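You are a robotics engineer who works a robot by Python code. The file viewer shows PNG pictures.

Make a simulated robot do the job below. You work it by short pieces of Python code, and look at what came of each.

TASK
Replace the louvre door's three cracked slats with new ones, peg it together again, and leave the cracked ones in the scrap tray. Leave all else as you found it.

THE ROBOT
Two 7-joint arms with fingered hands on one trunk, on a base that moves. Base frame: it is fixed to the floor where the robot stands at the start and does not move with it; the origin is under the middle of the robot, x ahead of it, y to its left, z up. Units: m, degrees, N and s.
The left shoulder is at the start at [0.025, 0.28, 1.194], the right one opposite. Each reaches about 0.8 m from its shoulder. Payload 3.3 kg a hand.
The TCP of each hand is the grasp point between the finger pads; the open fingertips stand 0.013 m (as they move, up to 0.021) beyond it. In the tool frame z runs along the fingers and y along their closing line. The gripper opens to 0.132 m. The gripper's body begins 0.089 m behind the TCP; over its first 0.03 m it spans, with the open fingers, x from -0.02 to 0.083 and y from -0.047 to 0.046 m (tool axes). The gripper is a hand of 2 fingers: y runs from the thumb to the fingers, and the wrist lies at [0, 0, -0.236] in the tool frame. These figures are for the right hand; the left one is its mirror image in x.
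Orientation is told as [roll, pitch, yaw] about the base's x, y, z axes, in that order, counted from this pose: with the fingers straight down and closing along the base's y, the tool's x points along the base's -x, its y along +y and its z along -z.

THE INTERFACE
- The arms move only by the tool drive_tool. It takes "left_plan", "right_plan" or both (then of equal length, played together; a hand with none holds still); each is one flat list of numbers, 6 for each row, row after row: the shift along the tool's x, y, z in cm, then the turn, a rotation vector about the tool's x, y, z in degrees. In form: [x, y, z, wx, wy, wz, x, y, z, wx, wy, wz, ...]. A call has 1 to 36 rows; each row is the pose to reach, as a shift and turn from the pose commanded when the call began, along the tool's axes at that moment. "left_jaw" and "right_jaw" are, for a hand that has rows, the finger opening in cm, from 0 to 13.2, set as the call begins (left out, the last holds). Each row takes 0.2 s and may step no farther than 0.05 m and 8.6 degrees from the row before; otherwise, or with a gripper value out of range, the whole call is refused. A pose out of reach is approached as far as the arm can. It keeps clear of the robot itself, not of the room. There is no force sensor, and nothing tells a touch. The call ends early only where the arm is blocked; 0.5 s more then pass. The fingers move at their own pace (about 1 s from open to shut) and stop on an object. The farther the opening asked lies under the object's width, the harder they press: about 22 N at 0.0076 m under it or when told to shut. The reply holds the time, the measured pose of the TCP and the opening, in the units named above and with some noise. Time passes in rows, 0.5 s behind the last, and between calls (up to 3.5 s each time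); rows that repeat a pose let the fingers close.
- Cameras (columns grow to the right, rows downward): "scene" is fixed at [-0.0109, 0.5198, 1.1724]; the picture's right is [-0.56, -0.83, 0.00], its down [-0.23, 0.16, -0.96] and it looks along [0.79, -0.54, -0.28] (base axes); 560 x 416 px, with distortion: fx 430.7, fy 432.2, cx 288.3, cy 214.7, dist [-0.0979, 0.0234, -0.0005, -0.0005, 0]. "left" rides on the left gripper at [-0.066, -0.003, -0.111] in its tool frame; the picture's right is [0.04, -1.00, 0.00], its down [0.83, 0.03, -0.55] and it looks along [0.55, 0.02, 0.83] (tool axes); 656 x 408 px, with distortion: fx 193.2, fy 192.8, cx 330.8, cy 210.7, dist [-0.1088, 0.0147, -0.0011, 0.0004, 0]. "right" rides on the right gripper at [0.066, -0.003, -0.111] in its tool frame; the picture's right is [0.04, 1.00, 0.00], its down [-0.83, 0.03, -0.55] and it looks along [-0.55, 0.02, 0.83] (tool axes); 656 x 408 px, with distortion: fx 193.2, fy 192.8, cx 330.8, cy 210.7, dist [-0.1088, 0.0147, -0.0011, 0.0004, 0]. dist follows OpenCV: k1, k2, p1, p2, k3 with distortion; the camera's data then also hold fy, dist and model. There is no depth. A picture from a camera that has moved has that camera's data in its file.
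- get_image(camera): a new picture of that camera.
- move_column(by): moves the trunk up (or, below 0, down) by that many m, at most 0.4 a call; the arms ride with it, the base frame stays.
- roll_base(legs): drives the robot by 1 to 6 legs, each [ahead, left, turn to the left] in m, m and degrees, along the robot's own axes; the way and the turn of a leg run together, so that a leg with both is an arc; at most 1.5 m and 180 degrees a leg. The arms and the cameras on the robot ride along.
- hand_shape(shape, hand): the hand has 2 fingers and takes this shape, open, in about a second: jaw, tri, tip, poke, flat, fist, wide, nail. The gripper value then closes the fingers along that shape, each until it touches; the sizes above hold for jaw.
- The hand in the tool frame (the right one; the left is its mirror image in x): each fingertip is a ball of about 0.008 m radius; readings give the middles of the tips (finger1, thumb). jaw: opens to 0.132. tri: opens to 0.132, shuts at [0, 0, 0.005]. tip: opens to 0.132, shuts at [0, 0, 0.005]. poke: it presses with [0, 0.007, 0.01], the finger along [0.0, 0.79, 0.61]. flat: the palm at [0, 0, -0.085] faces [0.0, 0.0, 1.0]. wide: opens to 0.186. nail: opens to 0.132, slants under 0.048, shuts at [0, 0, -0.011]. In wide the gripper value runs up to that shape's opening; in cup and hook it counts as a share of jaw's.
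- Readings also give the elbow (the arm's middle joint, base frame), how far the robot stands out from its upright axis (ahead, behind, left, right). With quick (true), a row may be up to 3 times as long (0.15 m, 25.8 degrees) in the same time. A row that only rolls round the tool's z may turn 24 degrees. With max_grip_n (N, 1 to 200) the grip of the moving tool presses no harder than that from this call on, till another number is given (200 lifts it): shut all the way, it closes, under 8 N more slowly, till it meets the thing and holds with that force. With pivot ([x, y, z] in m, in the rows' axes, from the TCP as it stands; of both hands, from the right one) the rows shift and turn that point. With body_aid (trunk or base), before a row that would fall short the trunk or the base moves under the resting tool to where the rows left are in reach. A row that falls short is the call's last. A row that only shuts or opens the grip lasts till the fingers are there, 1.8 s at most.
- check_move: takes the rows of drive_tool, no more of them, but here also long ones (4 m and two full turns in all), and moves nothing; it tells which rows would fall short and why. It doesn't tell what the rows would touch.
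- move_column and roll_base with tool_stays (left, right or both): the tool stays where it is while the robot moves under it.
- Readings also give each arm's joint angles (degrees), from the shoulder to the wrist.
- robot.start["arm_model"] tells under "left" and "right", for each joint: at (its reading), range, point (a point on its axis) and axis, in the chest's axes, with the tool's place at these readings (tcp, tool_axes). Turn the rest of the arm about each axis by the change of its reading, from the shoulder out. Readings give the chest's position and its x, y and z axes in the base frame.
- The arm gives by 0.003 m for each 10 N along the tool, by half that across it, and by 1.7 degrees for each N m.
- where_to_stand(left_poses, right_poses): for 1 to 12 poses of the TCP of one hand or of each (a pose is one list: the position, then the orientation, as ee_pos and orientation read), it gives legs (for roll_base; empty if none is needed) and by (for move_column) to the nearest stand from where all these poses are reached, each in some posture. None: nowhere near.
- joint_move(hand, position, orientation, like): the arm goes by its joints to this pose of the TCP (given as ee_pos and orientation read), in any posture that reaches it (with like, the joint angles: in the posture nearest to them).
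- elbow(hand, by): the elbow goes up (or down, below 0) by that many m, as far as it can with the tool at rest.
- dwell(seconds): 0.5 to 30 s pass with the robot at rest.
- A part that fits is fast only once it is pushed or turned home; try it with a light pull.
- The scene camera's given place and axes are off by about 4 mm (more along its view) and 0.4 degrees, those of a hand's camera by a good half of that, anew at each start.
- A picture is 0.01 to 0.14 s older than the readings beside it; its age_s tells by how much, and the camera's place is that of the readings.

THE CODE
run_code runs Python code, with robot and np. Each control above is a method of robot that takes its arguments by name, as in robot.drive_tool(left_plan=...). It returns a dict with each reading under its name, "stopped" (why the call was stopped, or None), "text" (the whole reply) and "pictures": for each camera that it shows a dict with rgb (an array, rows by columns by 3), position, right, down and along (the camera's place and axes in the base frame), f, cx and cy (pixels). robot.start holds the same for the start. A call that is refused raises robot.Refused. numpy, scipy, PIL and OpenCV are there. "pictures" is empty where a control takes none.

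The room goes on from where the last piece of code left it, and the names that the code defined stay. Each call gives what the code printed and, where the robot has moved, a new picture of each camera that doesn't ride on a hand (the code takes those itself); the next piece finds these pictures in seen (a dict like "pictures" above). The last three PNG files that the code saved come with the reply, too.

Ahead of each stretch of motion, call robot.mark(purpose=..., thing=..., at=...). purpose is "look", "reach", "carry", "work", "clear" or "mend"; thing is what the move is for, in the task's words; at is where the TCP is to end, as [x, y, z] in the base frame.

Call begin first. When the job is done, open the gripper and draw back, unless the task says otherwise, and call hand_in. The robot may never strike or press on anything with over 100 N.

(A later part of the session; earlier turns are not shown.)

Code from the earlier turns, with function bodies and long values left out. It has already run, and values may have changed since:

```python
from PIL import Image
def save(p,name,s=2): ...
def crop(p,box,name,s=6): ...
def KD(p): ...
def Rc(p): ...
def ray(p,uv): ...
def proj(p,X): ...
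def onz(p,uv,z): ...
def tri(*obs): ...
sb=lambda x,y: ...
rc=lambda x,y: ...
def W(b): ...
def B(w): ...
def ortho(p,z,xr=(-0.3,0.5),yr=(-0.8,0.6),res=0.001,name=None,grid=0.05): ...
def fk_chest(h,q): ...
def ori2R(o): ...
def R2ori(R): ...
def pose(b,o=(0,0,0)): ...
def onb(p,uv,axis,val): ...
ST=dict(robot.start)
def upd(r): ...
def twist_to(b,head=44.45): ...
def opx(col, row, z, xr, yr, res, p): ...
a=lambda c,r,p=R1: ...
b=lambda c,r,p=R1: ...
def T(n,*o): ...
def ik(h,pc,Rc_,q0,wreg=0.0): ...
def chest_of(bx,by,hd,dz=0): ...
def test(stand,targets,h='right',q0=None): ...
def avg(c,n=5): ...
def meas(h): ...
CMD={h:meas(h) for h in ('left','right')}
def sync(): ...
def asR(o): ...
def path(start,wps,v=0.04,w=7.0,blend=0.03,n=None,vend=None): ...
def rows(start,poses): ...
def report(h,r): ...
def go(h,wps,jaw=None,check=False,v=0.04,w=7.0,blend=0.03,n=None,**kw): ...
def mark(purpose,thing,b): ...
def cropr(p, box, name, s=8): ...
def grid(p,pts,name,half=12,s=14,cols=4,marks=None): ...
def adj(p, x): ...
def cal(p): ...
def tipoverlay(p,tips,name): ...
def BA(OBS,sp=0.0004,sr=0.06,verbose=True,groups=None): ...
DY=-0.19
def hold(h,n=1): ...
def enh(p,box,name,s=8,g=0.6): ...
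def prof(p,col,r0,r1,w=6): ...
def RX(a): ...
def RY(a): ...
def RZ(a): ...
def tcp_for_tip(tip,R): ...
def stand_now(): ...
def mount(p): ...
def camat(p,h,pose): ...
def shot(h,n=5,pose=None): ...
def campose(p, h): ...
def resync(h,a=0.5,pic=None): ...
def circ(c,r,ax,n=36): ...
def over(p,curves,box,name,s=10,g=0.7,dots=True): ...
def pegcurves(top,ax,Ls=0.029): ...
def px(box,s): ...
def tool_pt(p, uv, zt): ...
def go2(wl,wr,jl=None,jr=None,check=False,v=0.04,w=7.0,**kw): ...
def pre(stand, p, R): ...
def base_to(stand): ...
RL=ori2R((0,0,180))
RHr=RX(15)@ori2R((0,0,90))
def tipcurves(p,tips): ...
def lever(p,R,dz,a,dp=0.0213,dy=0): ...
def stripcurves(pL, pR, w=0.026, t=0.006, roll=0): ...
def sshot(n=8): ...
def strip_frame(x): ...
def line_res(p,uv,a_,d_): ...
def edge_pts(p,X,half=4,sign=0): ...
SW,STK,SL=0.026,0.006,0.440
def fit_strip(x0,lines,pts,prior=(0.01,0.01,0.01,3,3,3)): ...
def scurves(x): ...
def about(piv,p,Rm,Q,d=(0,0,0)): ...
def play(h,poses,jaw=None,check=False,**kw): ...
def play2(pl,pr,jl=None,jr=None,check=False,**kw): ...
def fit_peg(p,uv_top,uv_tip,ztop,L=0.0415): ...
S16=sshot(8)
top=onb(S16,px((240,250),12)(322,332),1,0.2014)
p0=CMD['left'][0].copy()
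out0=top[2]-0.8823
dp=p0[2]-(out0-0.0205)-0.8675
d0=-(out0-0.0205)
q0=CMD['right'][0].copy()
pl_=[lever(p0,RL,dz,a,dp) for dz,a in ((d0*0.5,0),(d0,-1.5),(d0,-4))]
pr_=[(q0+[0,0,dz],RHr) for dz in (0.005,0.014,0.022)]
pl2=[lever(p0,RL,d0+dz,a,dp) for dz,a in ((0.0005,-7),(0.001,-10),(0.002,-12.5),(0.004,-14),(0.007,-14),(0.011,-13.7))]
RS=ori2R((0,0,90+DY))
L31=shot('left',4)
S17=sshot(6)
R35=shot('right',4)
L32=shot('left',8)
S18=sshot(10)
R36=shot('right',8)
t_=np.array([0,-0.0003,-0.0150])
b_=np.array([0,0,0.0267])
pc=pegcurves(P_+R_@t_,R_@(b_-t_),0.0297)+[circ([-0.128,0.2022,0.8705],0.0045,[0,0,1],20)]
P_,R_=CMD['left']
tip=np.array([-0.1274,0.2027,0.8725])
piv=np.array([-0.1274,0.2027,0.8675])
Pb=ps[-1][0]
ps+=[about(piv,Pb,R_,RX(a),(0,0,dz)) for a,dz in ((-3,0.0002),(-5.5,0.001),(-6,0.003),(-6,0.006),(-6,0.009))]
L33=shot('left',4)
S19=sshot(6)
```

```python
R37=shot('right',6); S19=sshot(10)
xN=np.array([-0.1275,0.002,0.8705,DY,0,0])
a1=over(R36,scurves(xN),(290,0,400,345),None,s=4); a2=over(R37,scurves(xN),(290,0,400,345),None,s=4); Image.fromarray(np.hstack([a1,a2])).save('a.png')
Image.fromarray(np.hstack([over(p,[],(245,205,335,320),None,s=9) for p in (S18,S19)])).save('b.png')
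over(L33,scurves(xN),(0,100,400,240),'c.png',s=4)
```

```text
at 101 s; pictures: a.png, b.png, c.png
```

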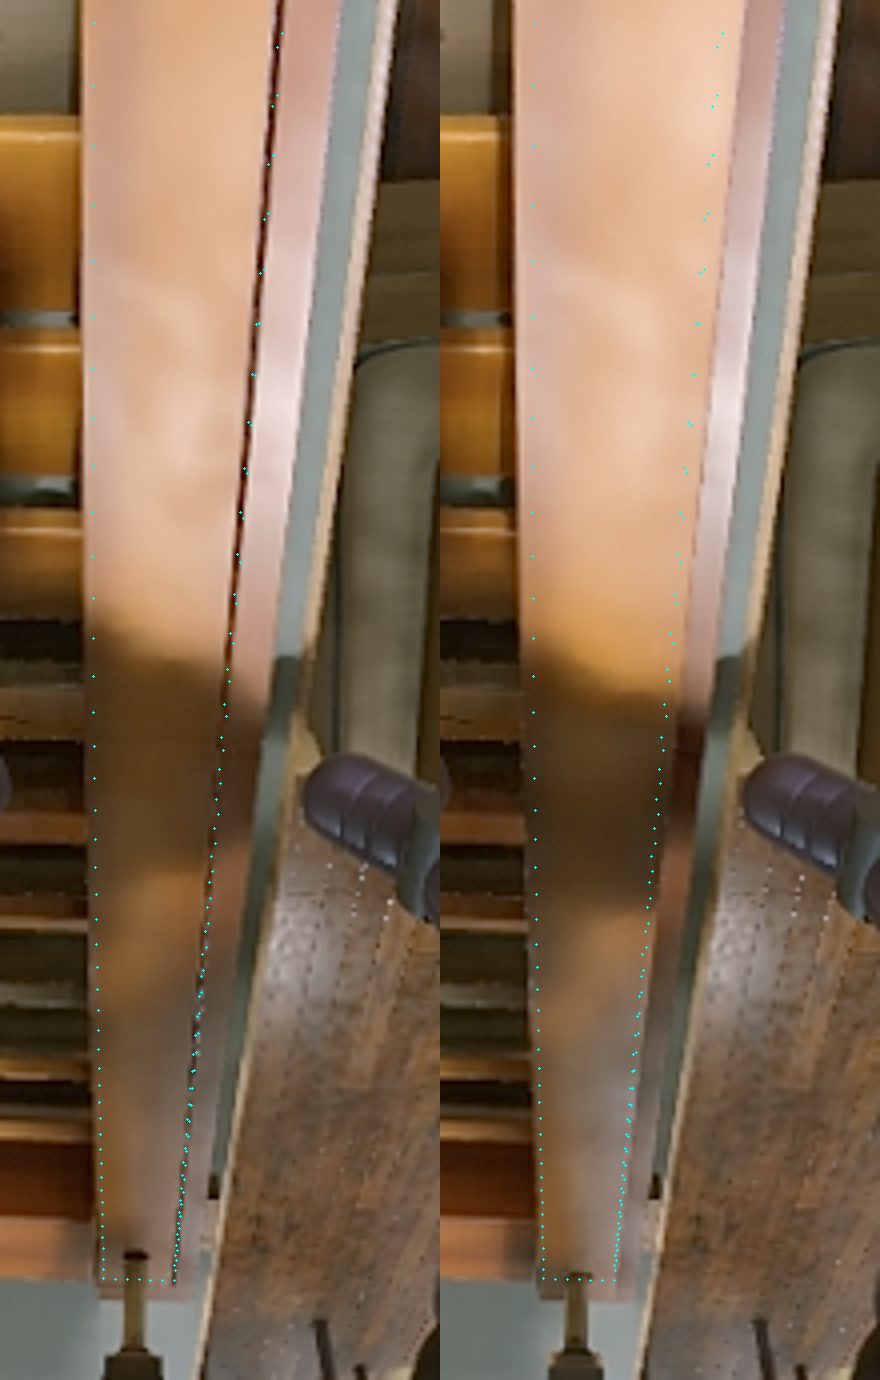

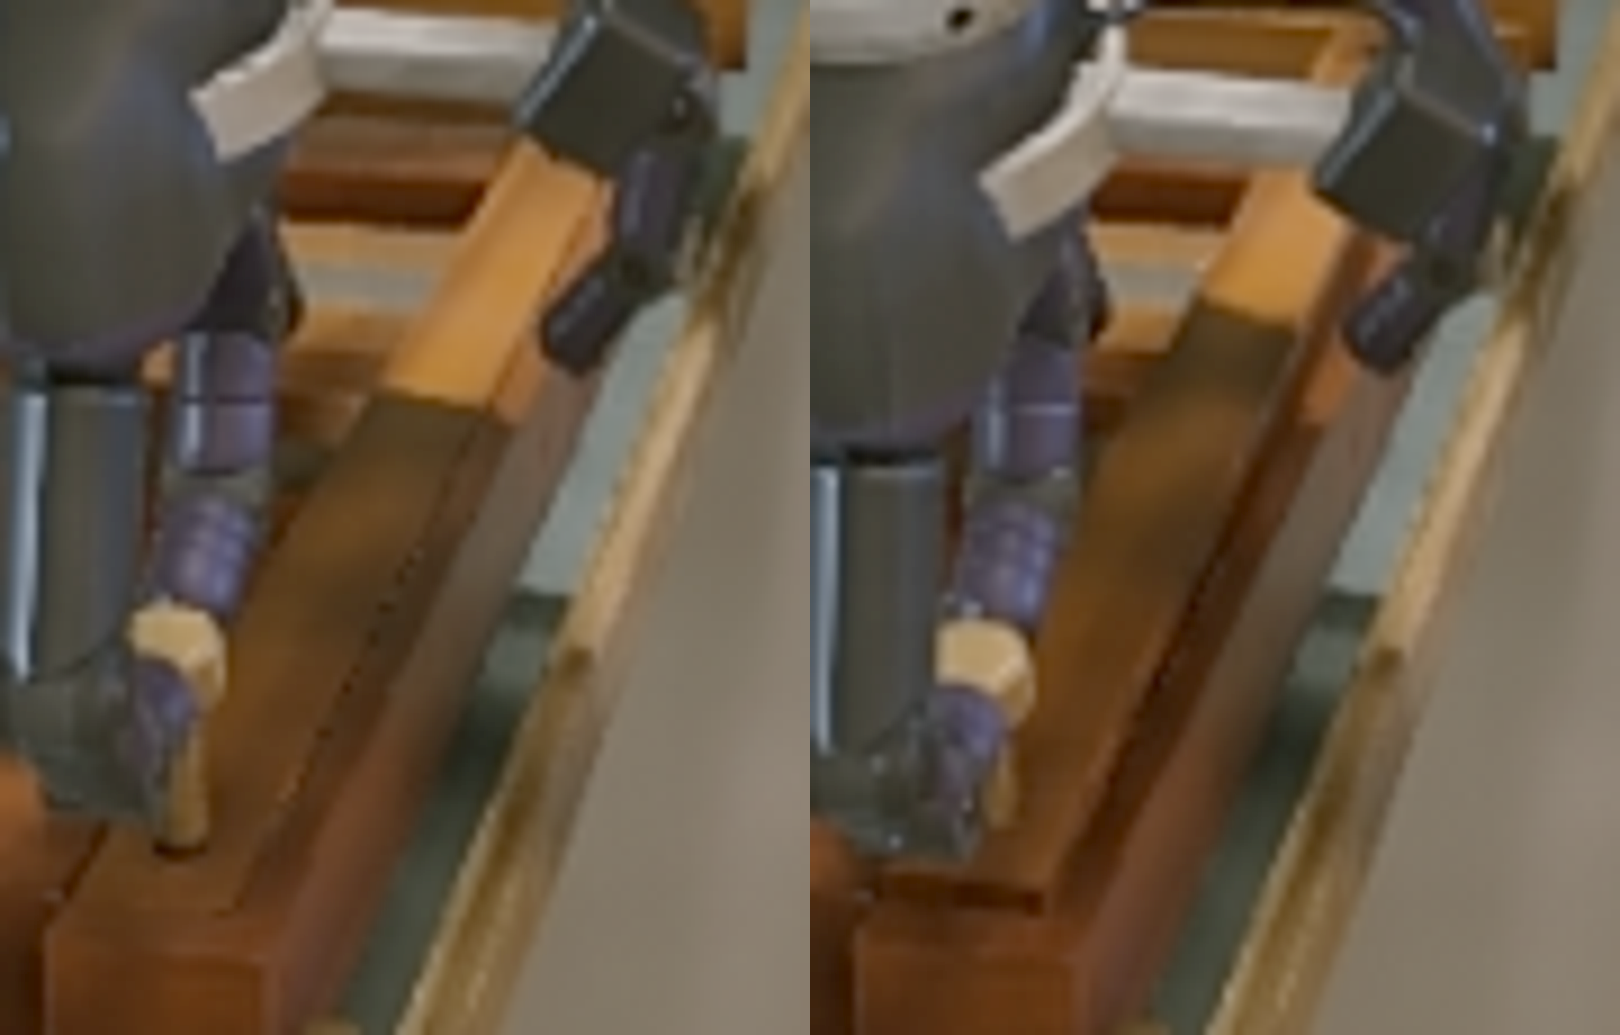

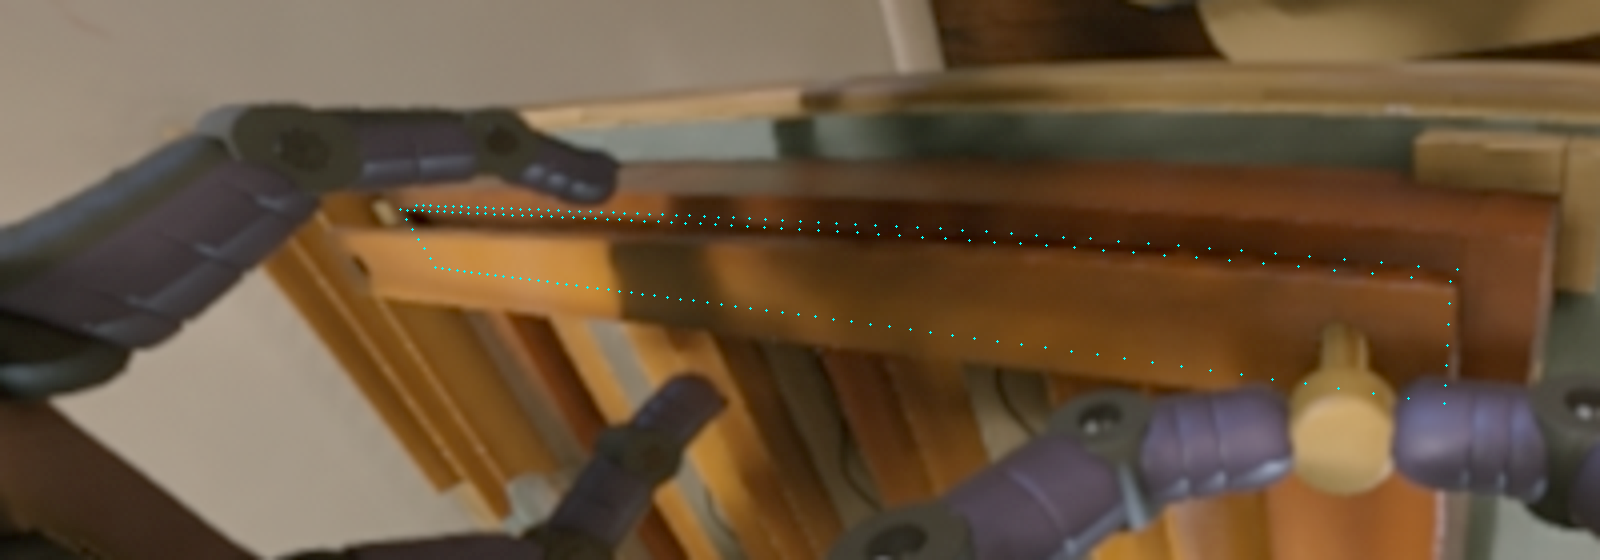

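```python
mark('work','near strip (lift it by the peg)',CMD['left'][0]+[0,0,0.017])
ps=[about(piv,Pb,R_,RX(a),(0,0,dz)) for a,dz in ((-5.8,0.012),(-5.2,0.017),(-4.4,0.022),(-3.8,0.026))]
play('left',ps)
R38=shot('right',6); S20=sshot(8); L34=shot('left',6); print(campose(L34['raw'],'left')[0]-CMD['left'][0])
xg=np.array([-0.1275,0.002,0.893,0,0,0])
over(R38,scurves(xg),(250,0,430,345),'a.png',s=4); over(S20,scurves(xg),(230,195,340,320),'b.png',s=9); over(L34,scurves(xg),(0,100,400,240),'c.png',s=4)
```

```text
t=103.4 left tcp [-0.1273  0.2064  0.9112] ori [  17.6    0.  -180. ] err mm [ 0.1 -1.8 -3.6] deg [-0.1 -0.   0. ] grip 0.0118 q [107.2, 33.2, -107.3, 140.2, -57.1, -0.4, 97.4] chest z 1.1953  
[ 0.0007 -0.001  -0.0029]
at 103 s; pictures: scene, a.png, b.png, c.png
```

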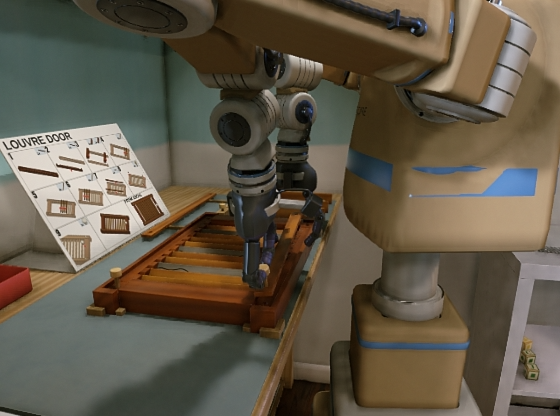

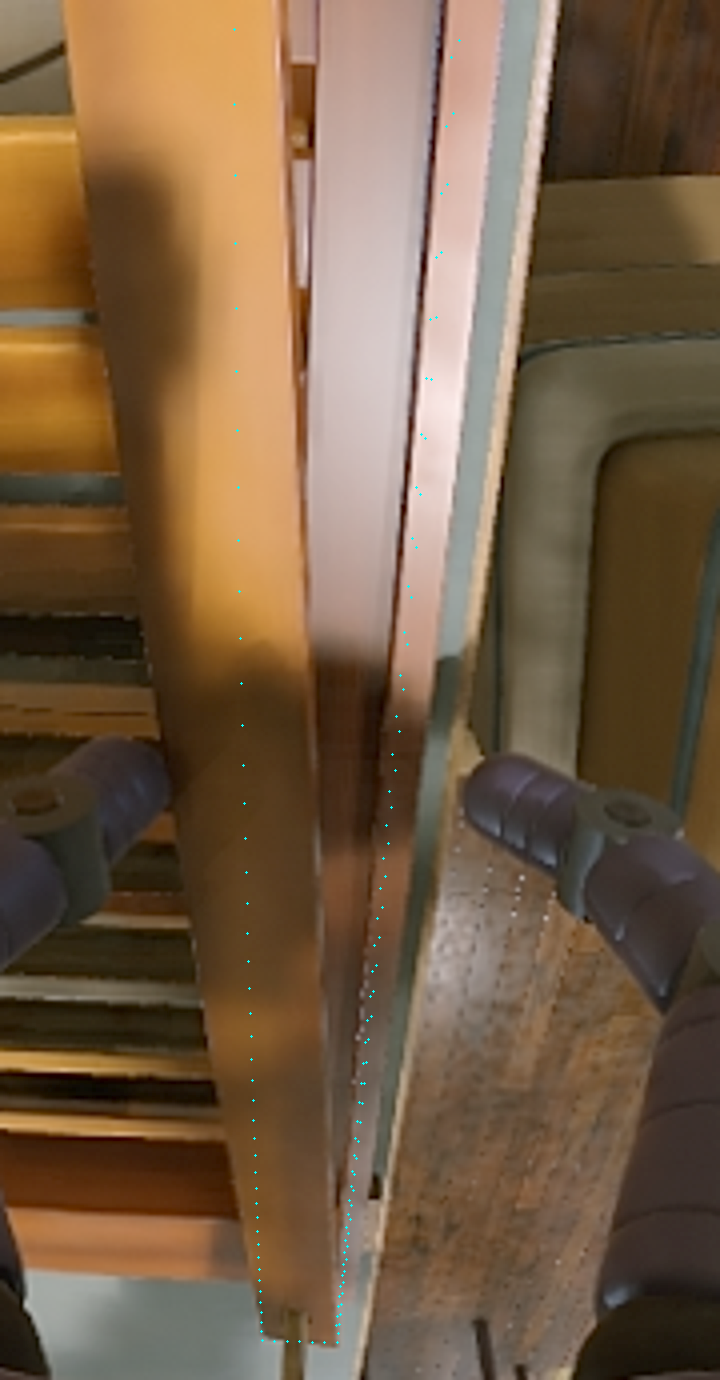

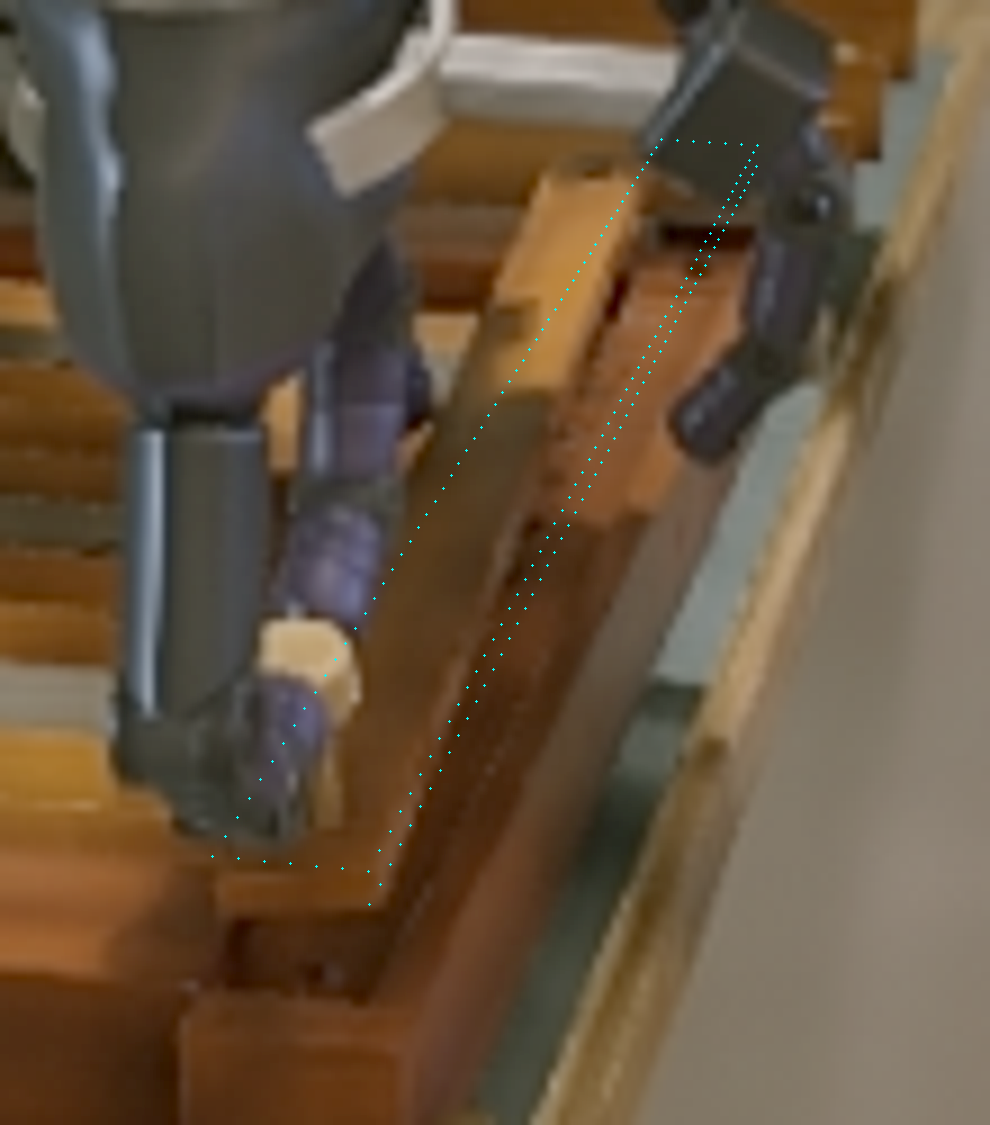

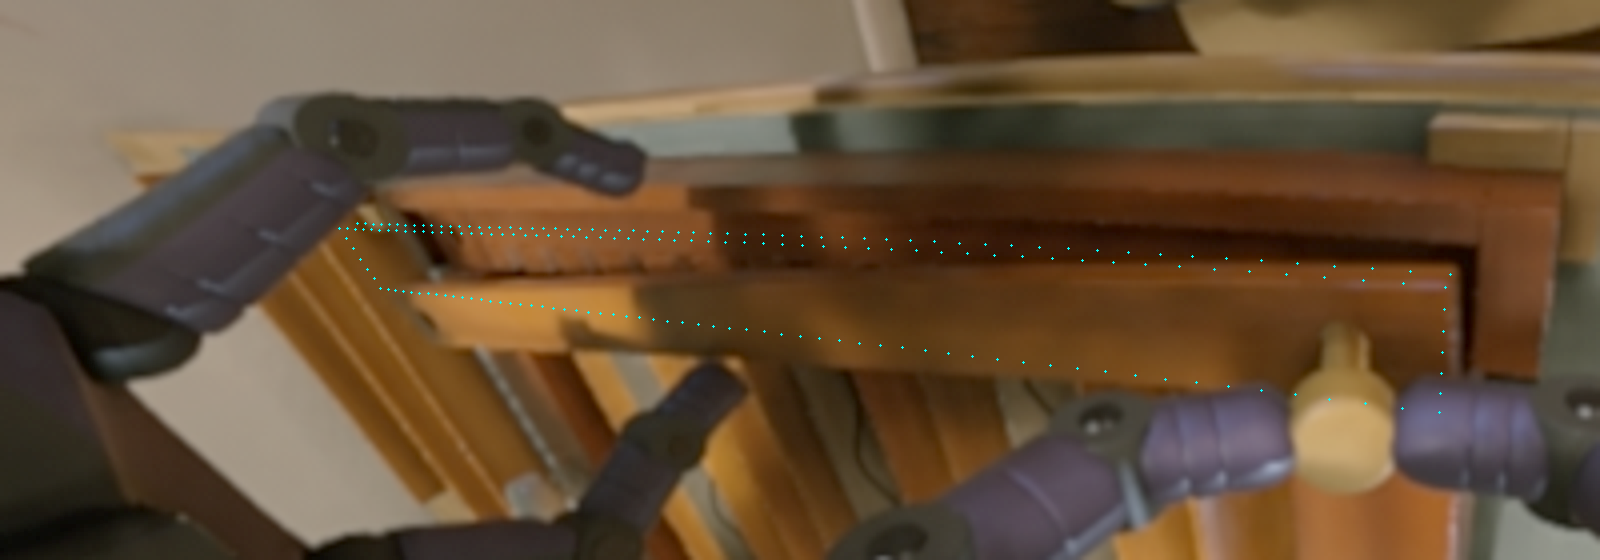

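```python
CMD['left']=(CMD['left'][0]+[0.0004,-0.0014,-0.0032],CMD['left'][1])
CMD['right']=(CMD['right'][0]+[-0.0007,0.0,-0.0003],CMD['right'][1])
R38=shot('right',6); S20=sshot(8); L34=shot('left',6)
e=px((250,0),4); es=px((230,195),9)
lines=[(R38,1,0,[e(68,30),e(112,400),e(165,770),e(228,1150)]),(R38,-1,0,[e(280,30),e(300,400),e(315,760),e(330,1150)])]
pts=[(S20,[SW/2,-SL/2,0],es(548,172)),(S20,[-SW/2,SL/2,-0.006],es(388,912)),(S20,[SW/2,SL/2,-0.006],es(218,905)),(R38,[-SW/2,SL/2,0],e(337,1346)),(R38,[SW/2,SL/2,0],e(260,1336))]
xs=fit_strip([-0.115,0.002,0.889,3.5,0.5,0],lines,pts)
over(R38,scurves(xs)+tipcurves(R38,ST['right_fingertips']),(250,0,430,345),'a.png',s=4); over(S20,scurves(xs),(230,195,340,320),'b.png',s=9); over(L34,scurves(xs),(0,100,400,240),'c.png',s=4)
```

```text
fit [-0.1141  0.0045  0.8886  3.8205  0.9387  2.3561] rms 0.6650381403224599 sd [0.0002 0.0014 0.0009 0.0845 0.2188 1.7532]
at 103 s; pictures: a.png, b.png, c.png
```

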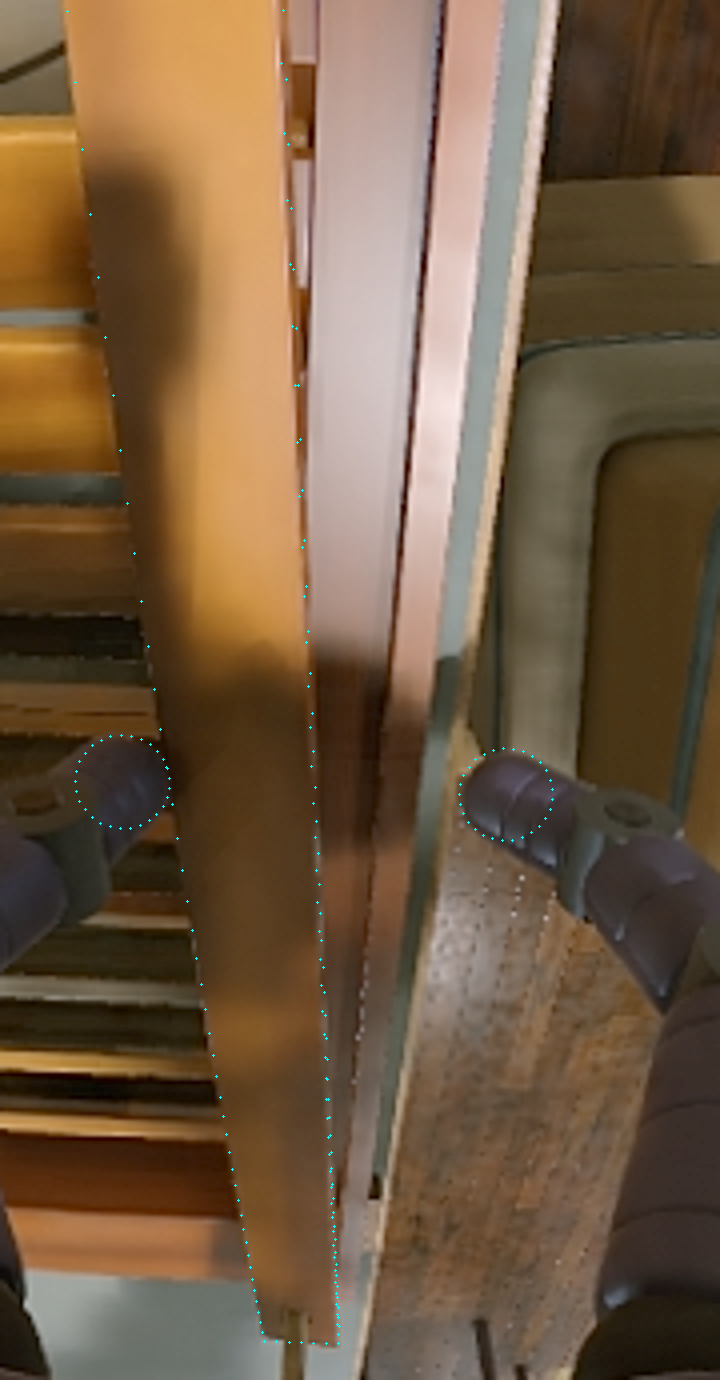

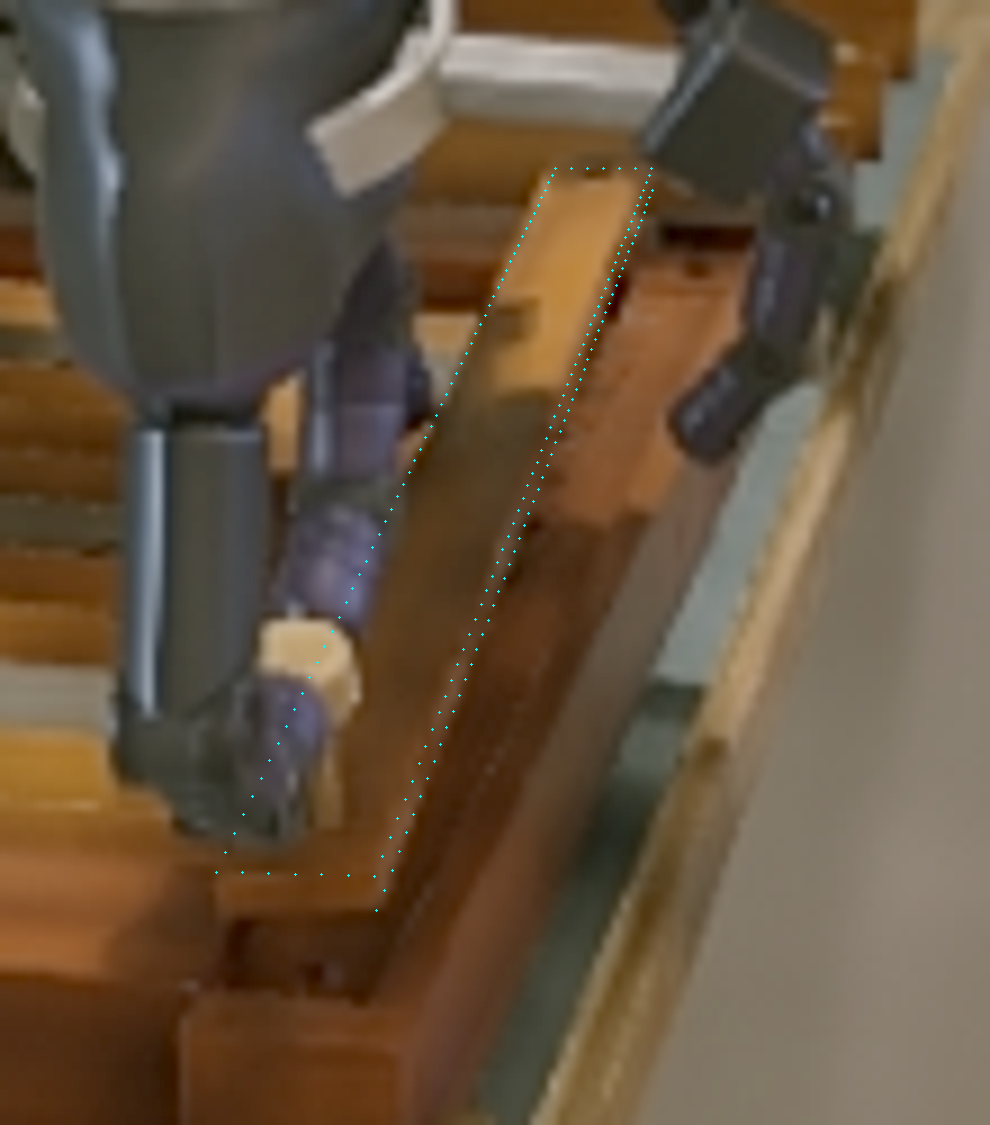

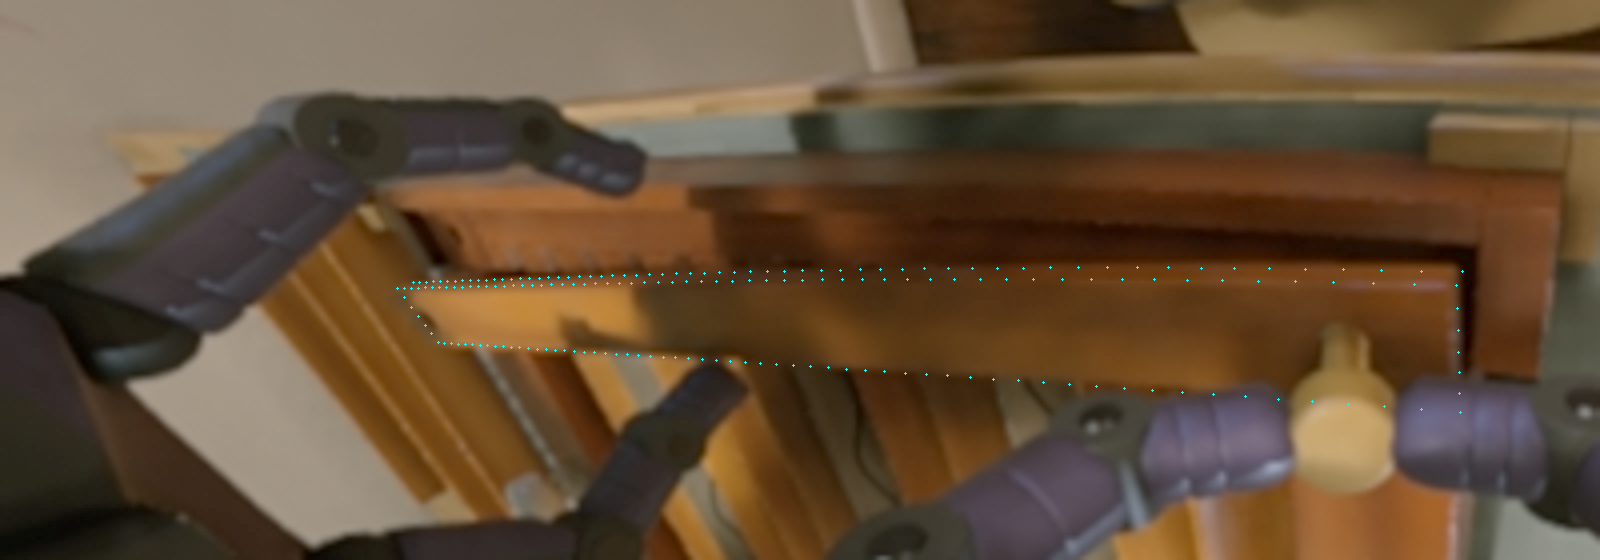

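```python
RG=RZ(3.2)@RX(0.9)@ori2R((0,0,90))
mark('reach','near strip',[-0.1225,0.003,0.890])
play('right',[(np.array(p),RZ(a)@RS) for p,a in (([-0.1262,0.002,0.897],1.0),([-0.124,0.0025,0.893],2.2))]+[(np.array([-0.1235,0.003,0.8900]),RG)])
R39=shot('right',6); S21=sshot(8); L35=shot('left',6); print(campose(R39['raw'],'right')[0]-CMD['right'][0])
over(R39,scurves(xs)+tipcurves(R39,ST['right_fingertips']),(250,0,430,345),'a.png',s=4); over(S21,scurves(xs),(230,195,340,320),'b.png',s=9); over(L35,scurves(xs),(60,120,260,220),'c.png',s=8)
```

```text
t=104.4 right tcp [-0.1225  0.0014  0.8892] ori [ 0.2 -0.7 92.9] err mm [ 1.  -1.6 -0.8] deg [-0.2  0.2 -0.2] grip 0.0504 q [108.3, -2.9, -105.4, 128.0, -66.4, 3.2, 44.6] chest z 1.1957  
[-0.0007 -0.001  -0.0008]
at 104 s; pictures: scene, a.png, b.png, c.png
```

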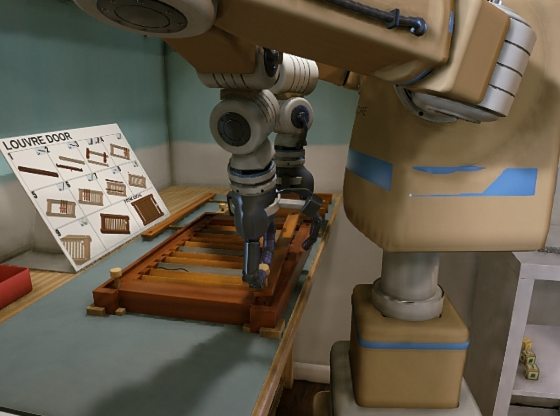

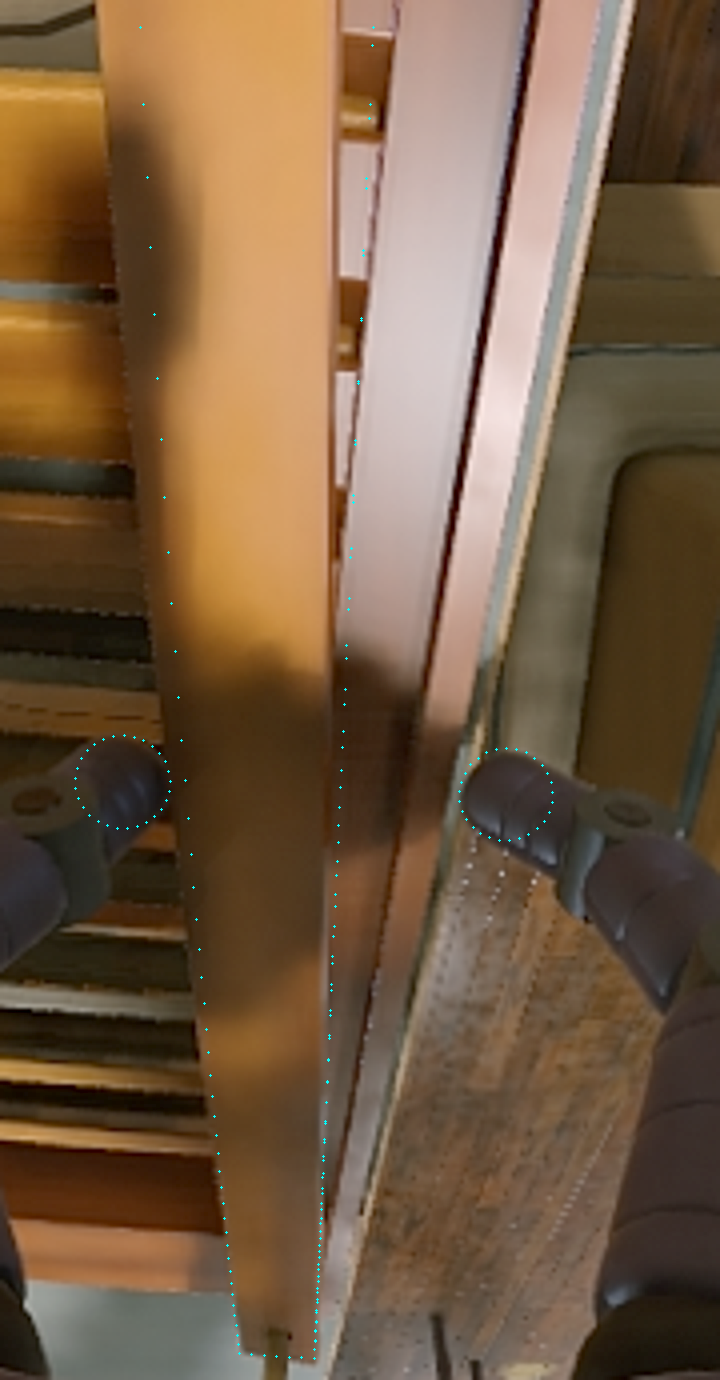

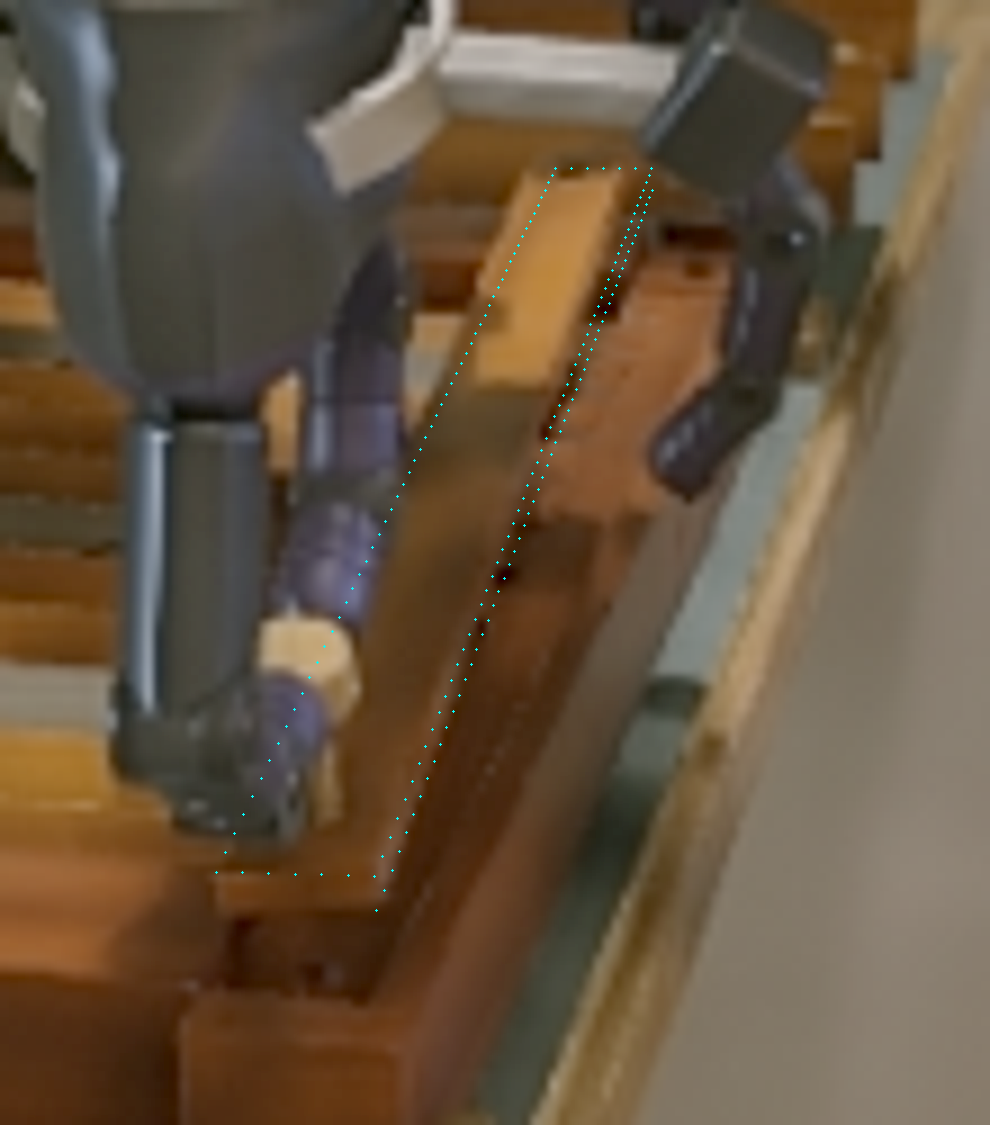

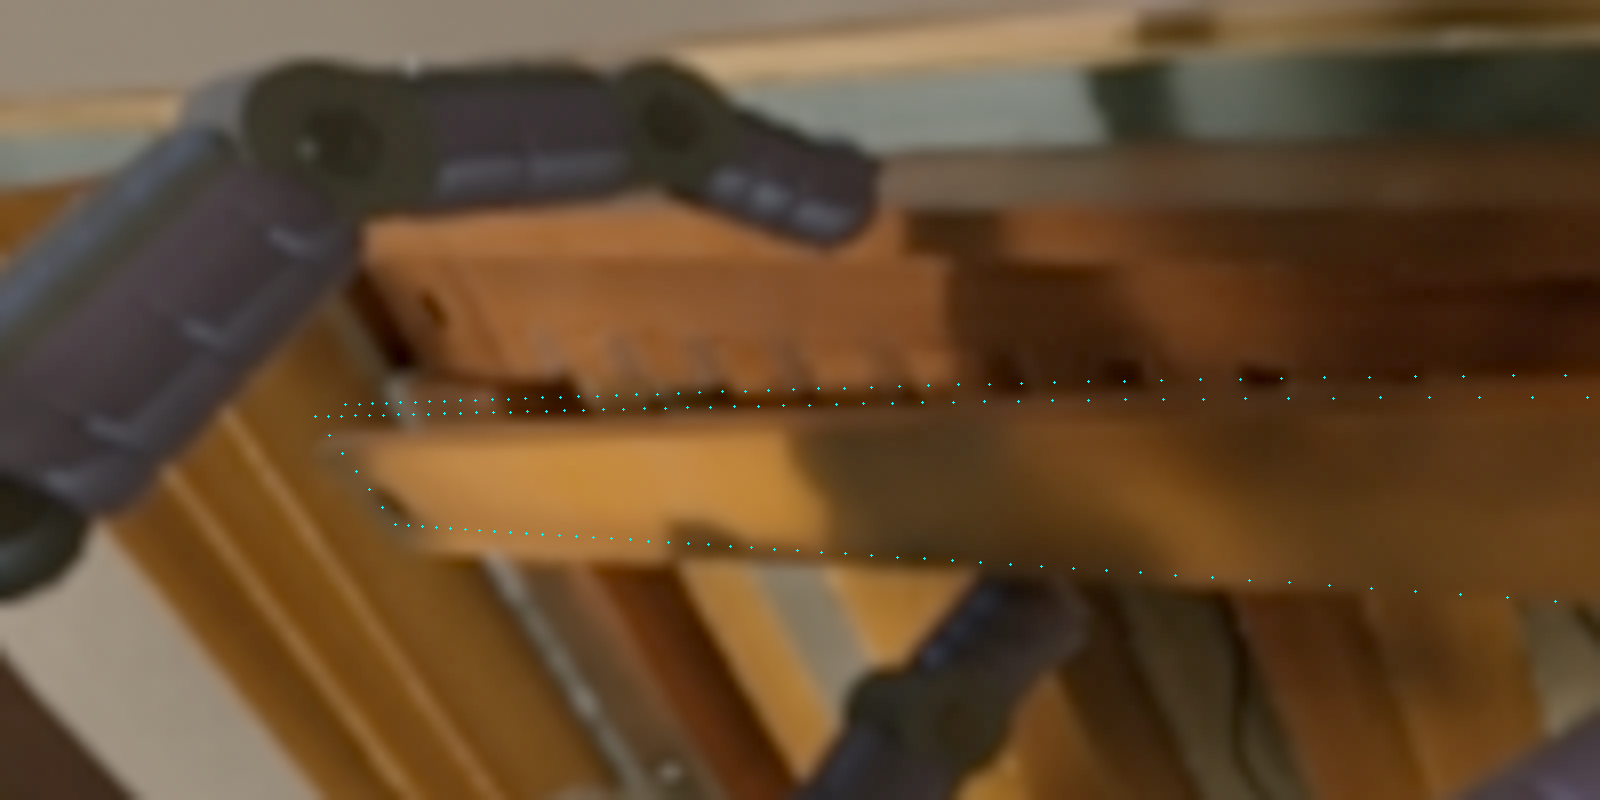

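```python
CMD['right']=(CMD['right'][0]+[0,-0.0008,-0.0005],RZ(-0.2)@CMD['right'][1]); R39=camat(R39['raw'],'right',CMD['right'])
lines=[(R39,1,0,[e(98,30),e(130,400),e(170,770),e(216,1150)]),(R39,-1,0,[e(338,30),e(333,400),e(330,760),e(321,1150)])]
el=px((60,120),8)
lines+=[(L35,1,0,[el(500,554),el(800,566),el(1400,596)])]
pts=[(S21,[SW/2,-SL/2,0],es(530,172)),(S21,[-SW/2,SL/2,-0.006],es(388,912)),(S21,[SW/2,SL/2,-0.006],es(218,905)),(R39,[-SW/2,SL/2,0],e(315,1362)),(R39,[SW/2,SL/2,0],e(239,1352))]
xs=fit_strip(xs,lines,pts)
zg=xs[2]-0.003+0.0043; print(zg)
RG=RZ(1.6)@RX(0.9)@ori2R((0,0,90))
play('right',[(np.array([-0.1225,0.0025,zg]),RG)]*5,jaw=0,max_grip_n=12); print(ST['right_fingertips'])
R40=shot('right',5); S22=sshot(6); L36=shot('left',4)
over(R40,[],(250,0,430,345),'a.png',s=4); over(S22,[],(230,195,340,320),'b.png',s=9); over(L36,[],(60,120,260,220),'c.png',s=8)
```

```text
fit [-0.112   0.0047  0.889   4.5733  0.7786  3.1705] rms 0.5743975280217295 sd [0.0002 0.0011 0.0007 0.0962 0.2357 1.7775]
0.8903495232604076
t=105.9 right tcp [-0.1221  0.0036  0.8907] ori [ 0.1 -0.6 91.7] err mm [0.4 1.1 0.4] deg [-0.3  0.1  0.1] grip 0.0226 q [108.4, -3.0, -105.2, 127.8, -66.6, 3.2, 45.8] chest z 1.1956  
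[[0.0001, 0.0213, 0.0045], [0.0006, -0.0187, 0.0049]]
at 106 s; pictures: scene, a.png, b.png, c.png
```

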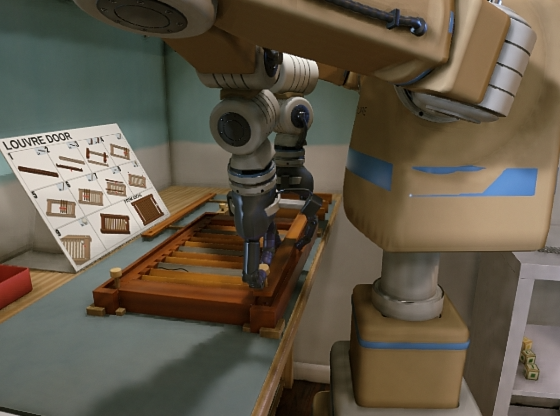

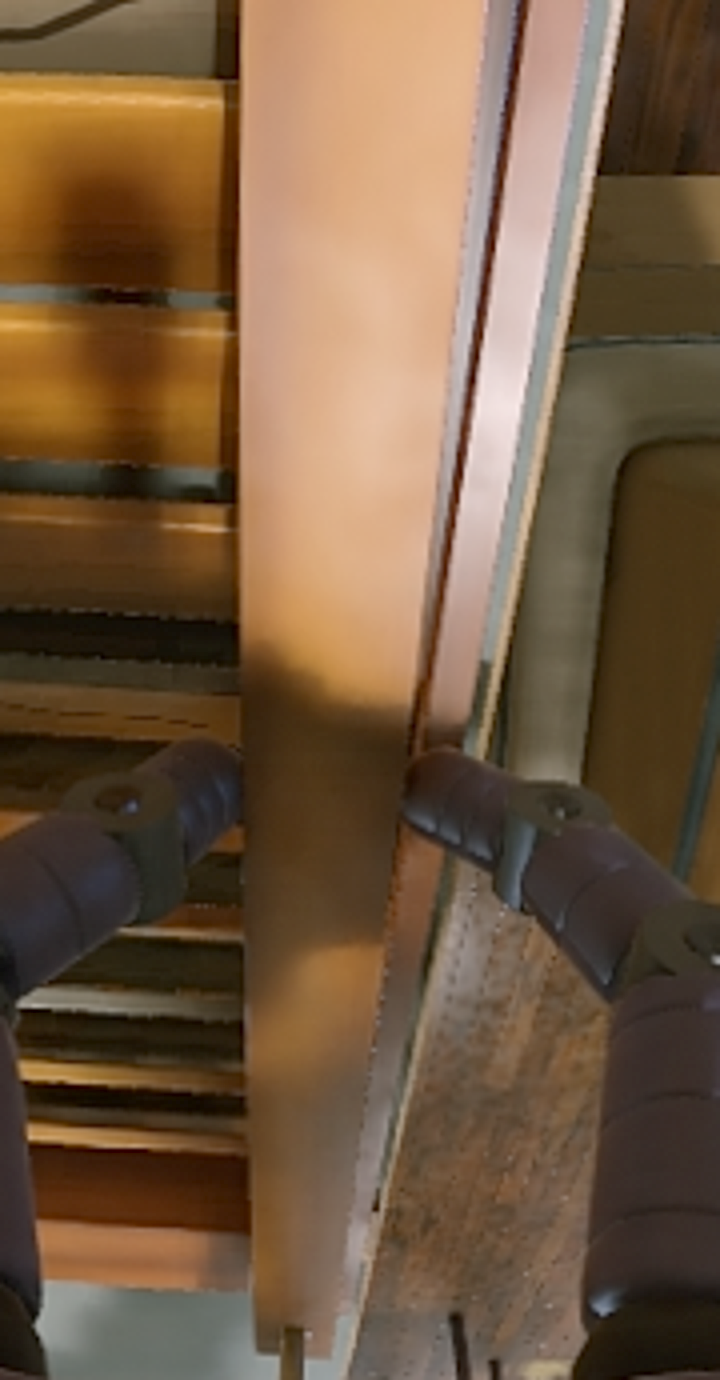

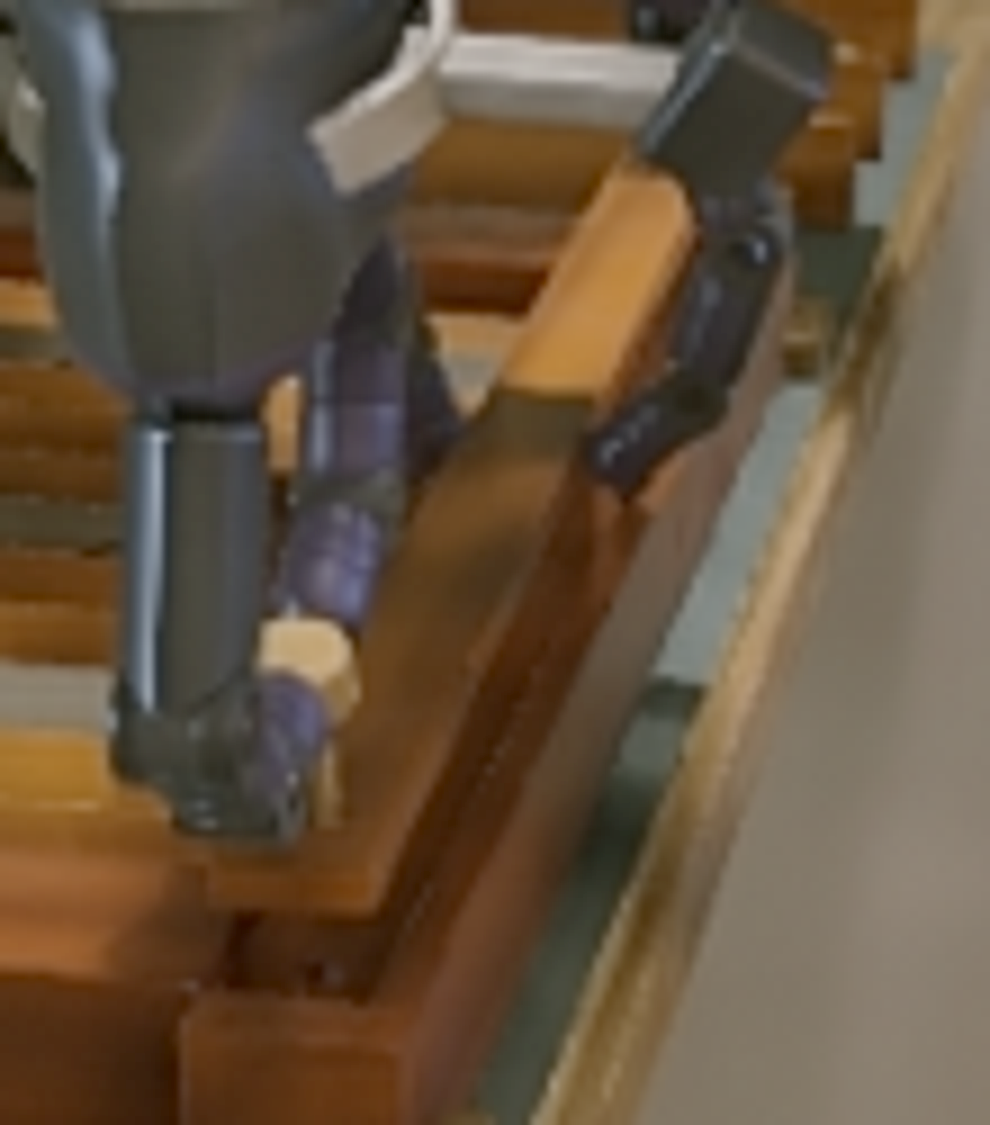

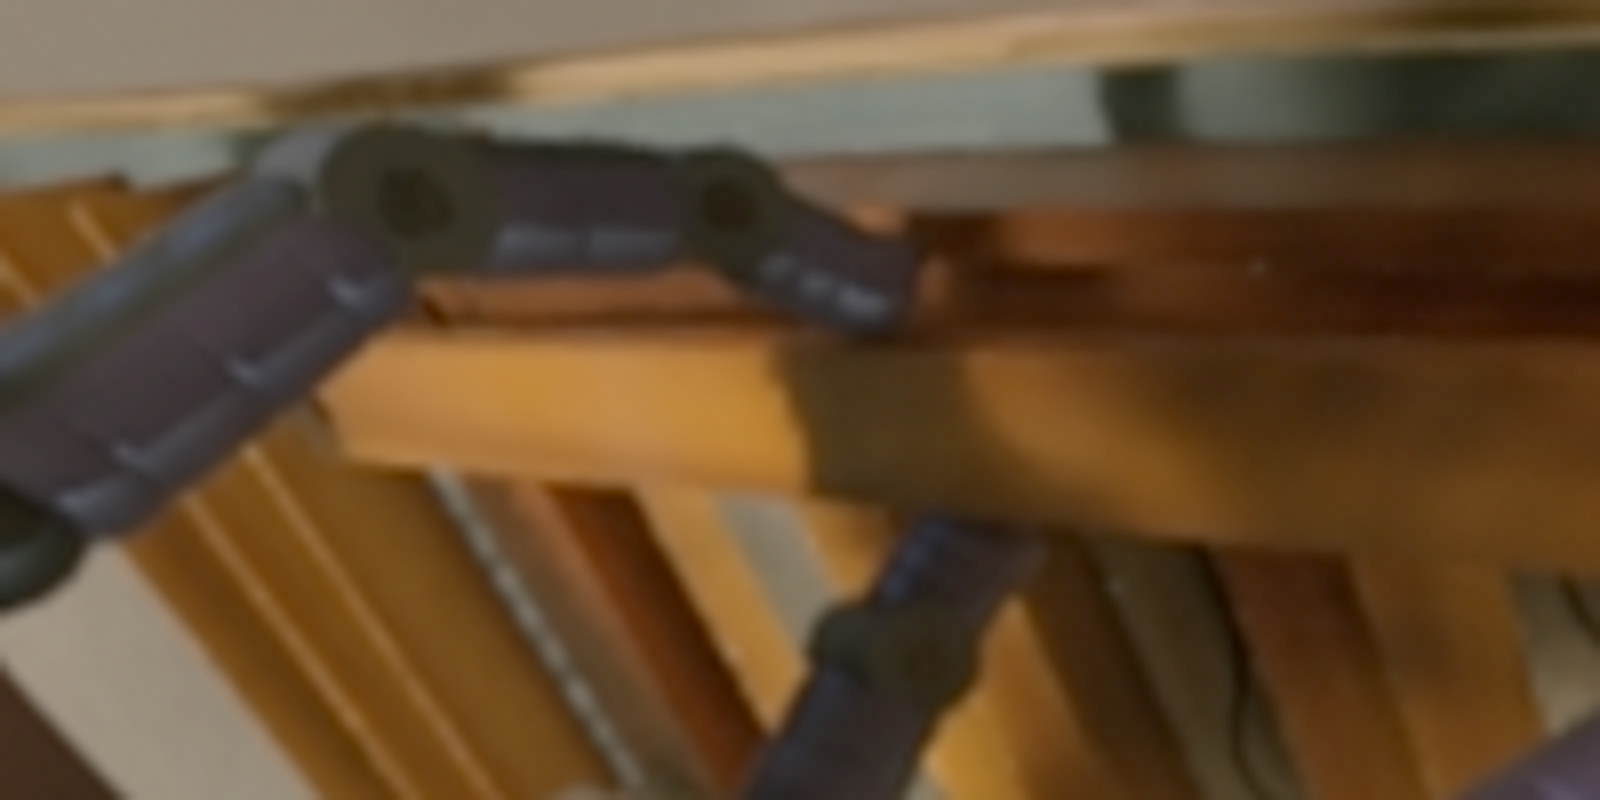

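```python
P_,R_=CMD['left']; zt=(P_[2]-0.8887)/(-R_[2,2]); piv=P_+R_@np.array([0,-0.0012,zt]); print(piv,zt)
ps=[about(piv,P_,R_,RX(a),(0,0,dz)) for a,dz in ((2.5,0),(7,0),(12,0.0005),(15.5,0.003),(16.5,0.009),(16.5,0.017))]
mark('work','peg (near left)',ps[-1][0])
play('left',ps)
R41=shot('right',5); S23=sshot(6); L37=shot('left',4); print(ST['right_grip_width'],campose(L37['raw'],'left')[0]-CMD['left'][0])
xg=np.array([-0.1235,0.003,0.889,1.3,0.8,0])
over(R41,scurves(xg),(250,0,430,345),'a.png',s=3); over(S23,scurves(xg),(230,195,340,320),'b.png',s=9); over(L37,[],(270,135,410,245),'c.png',s=7)
```

```text
[-0.127   0.2007  0.8883] 0.023999473847309626
t=107.9 left tcp [-0.1257  0.2001  0.9287] ori [   1.4    0.1 -180. ] err mm [ 1.3  0.2 -0.7] deg [-0.4 -0.1  0. ] grip 0.0117 q [115.9, 12.3, -105.0, 135.7, -65.3, 9.3, 114.4] chest z 1.1948  
0.0234 [-0.0001 -0.0006 -0.002 ]
at 108 s; pictures: scene, a.png, b.png, c.png
```

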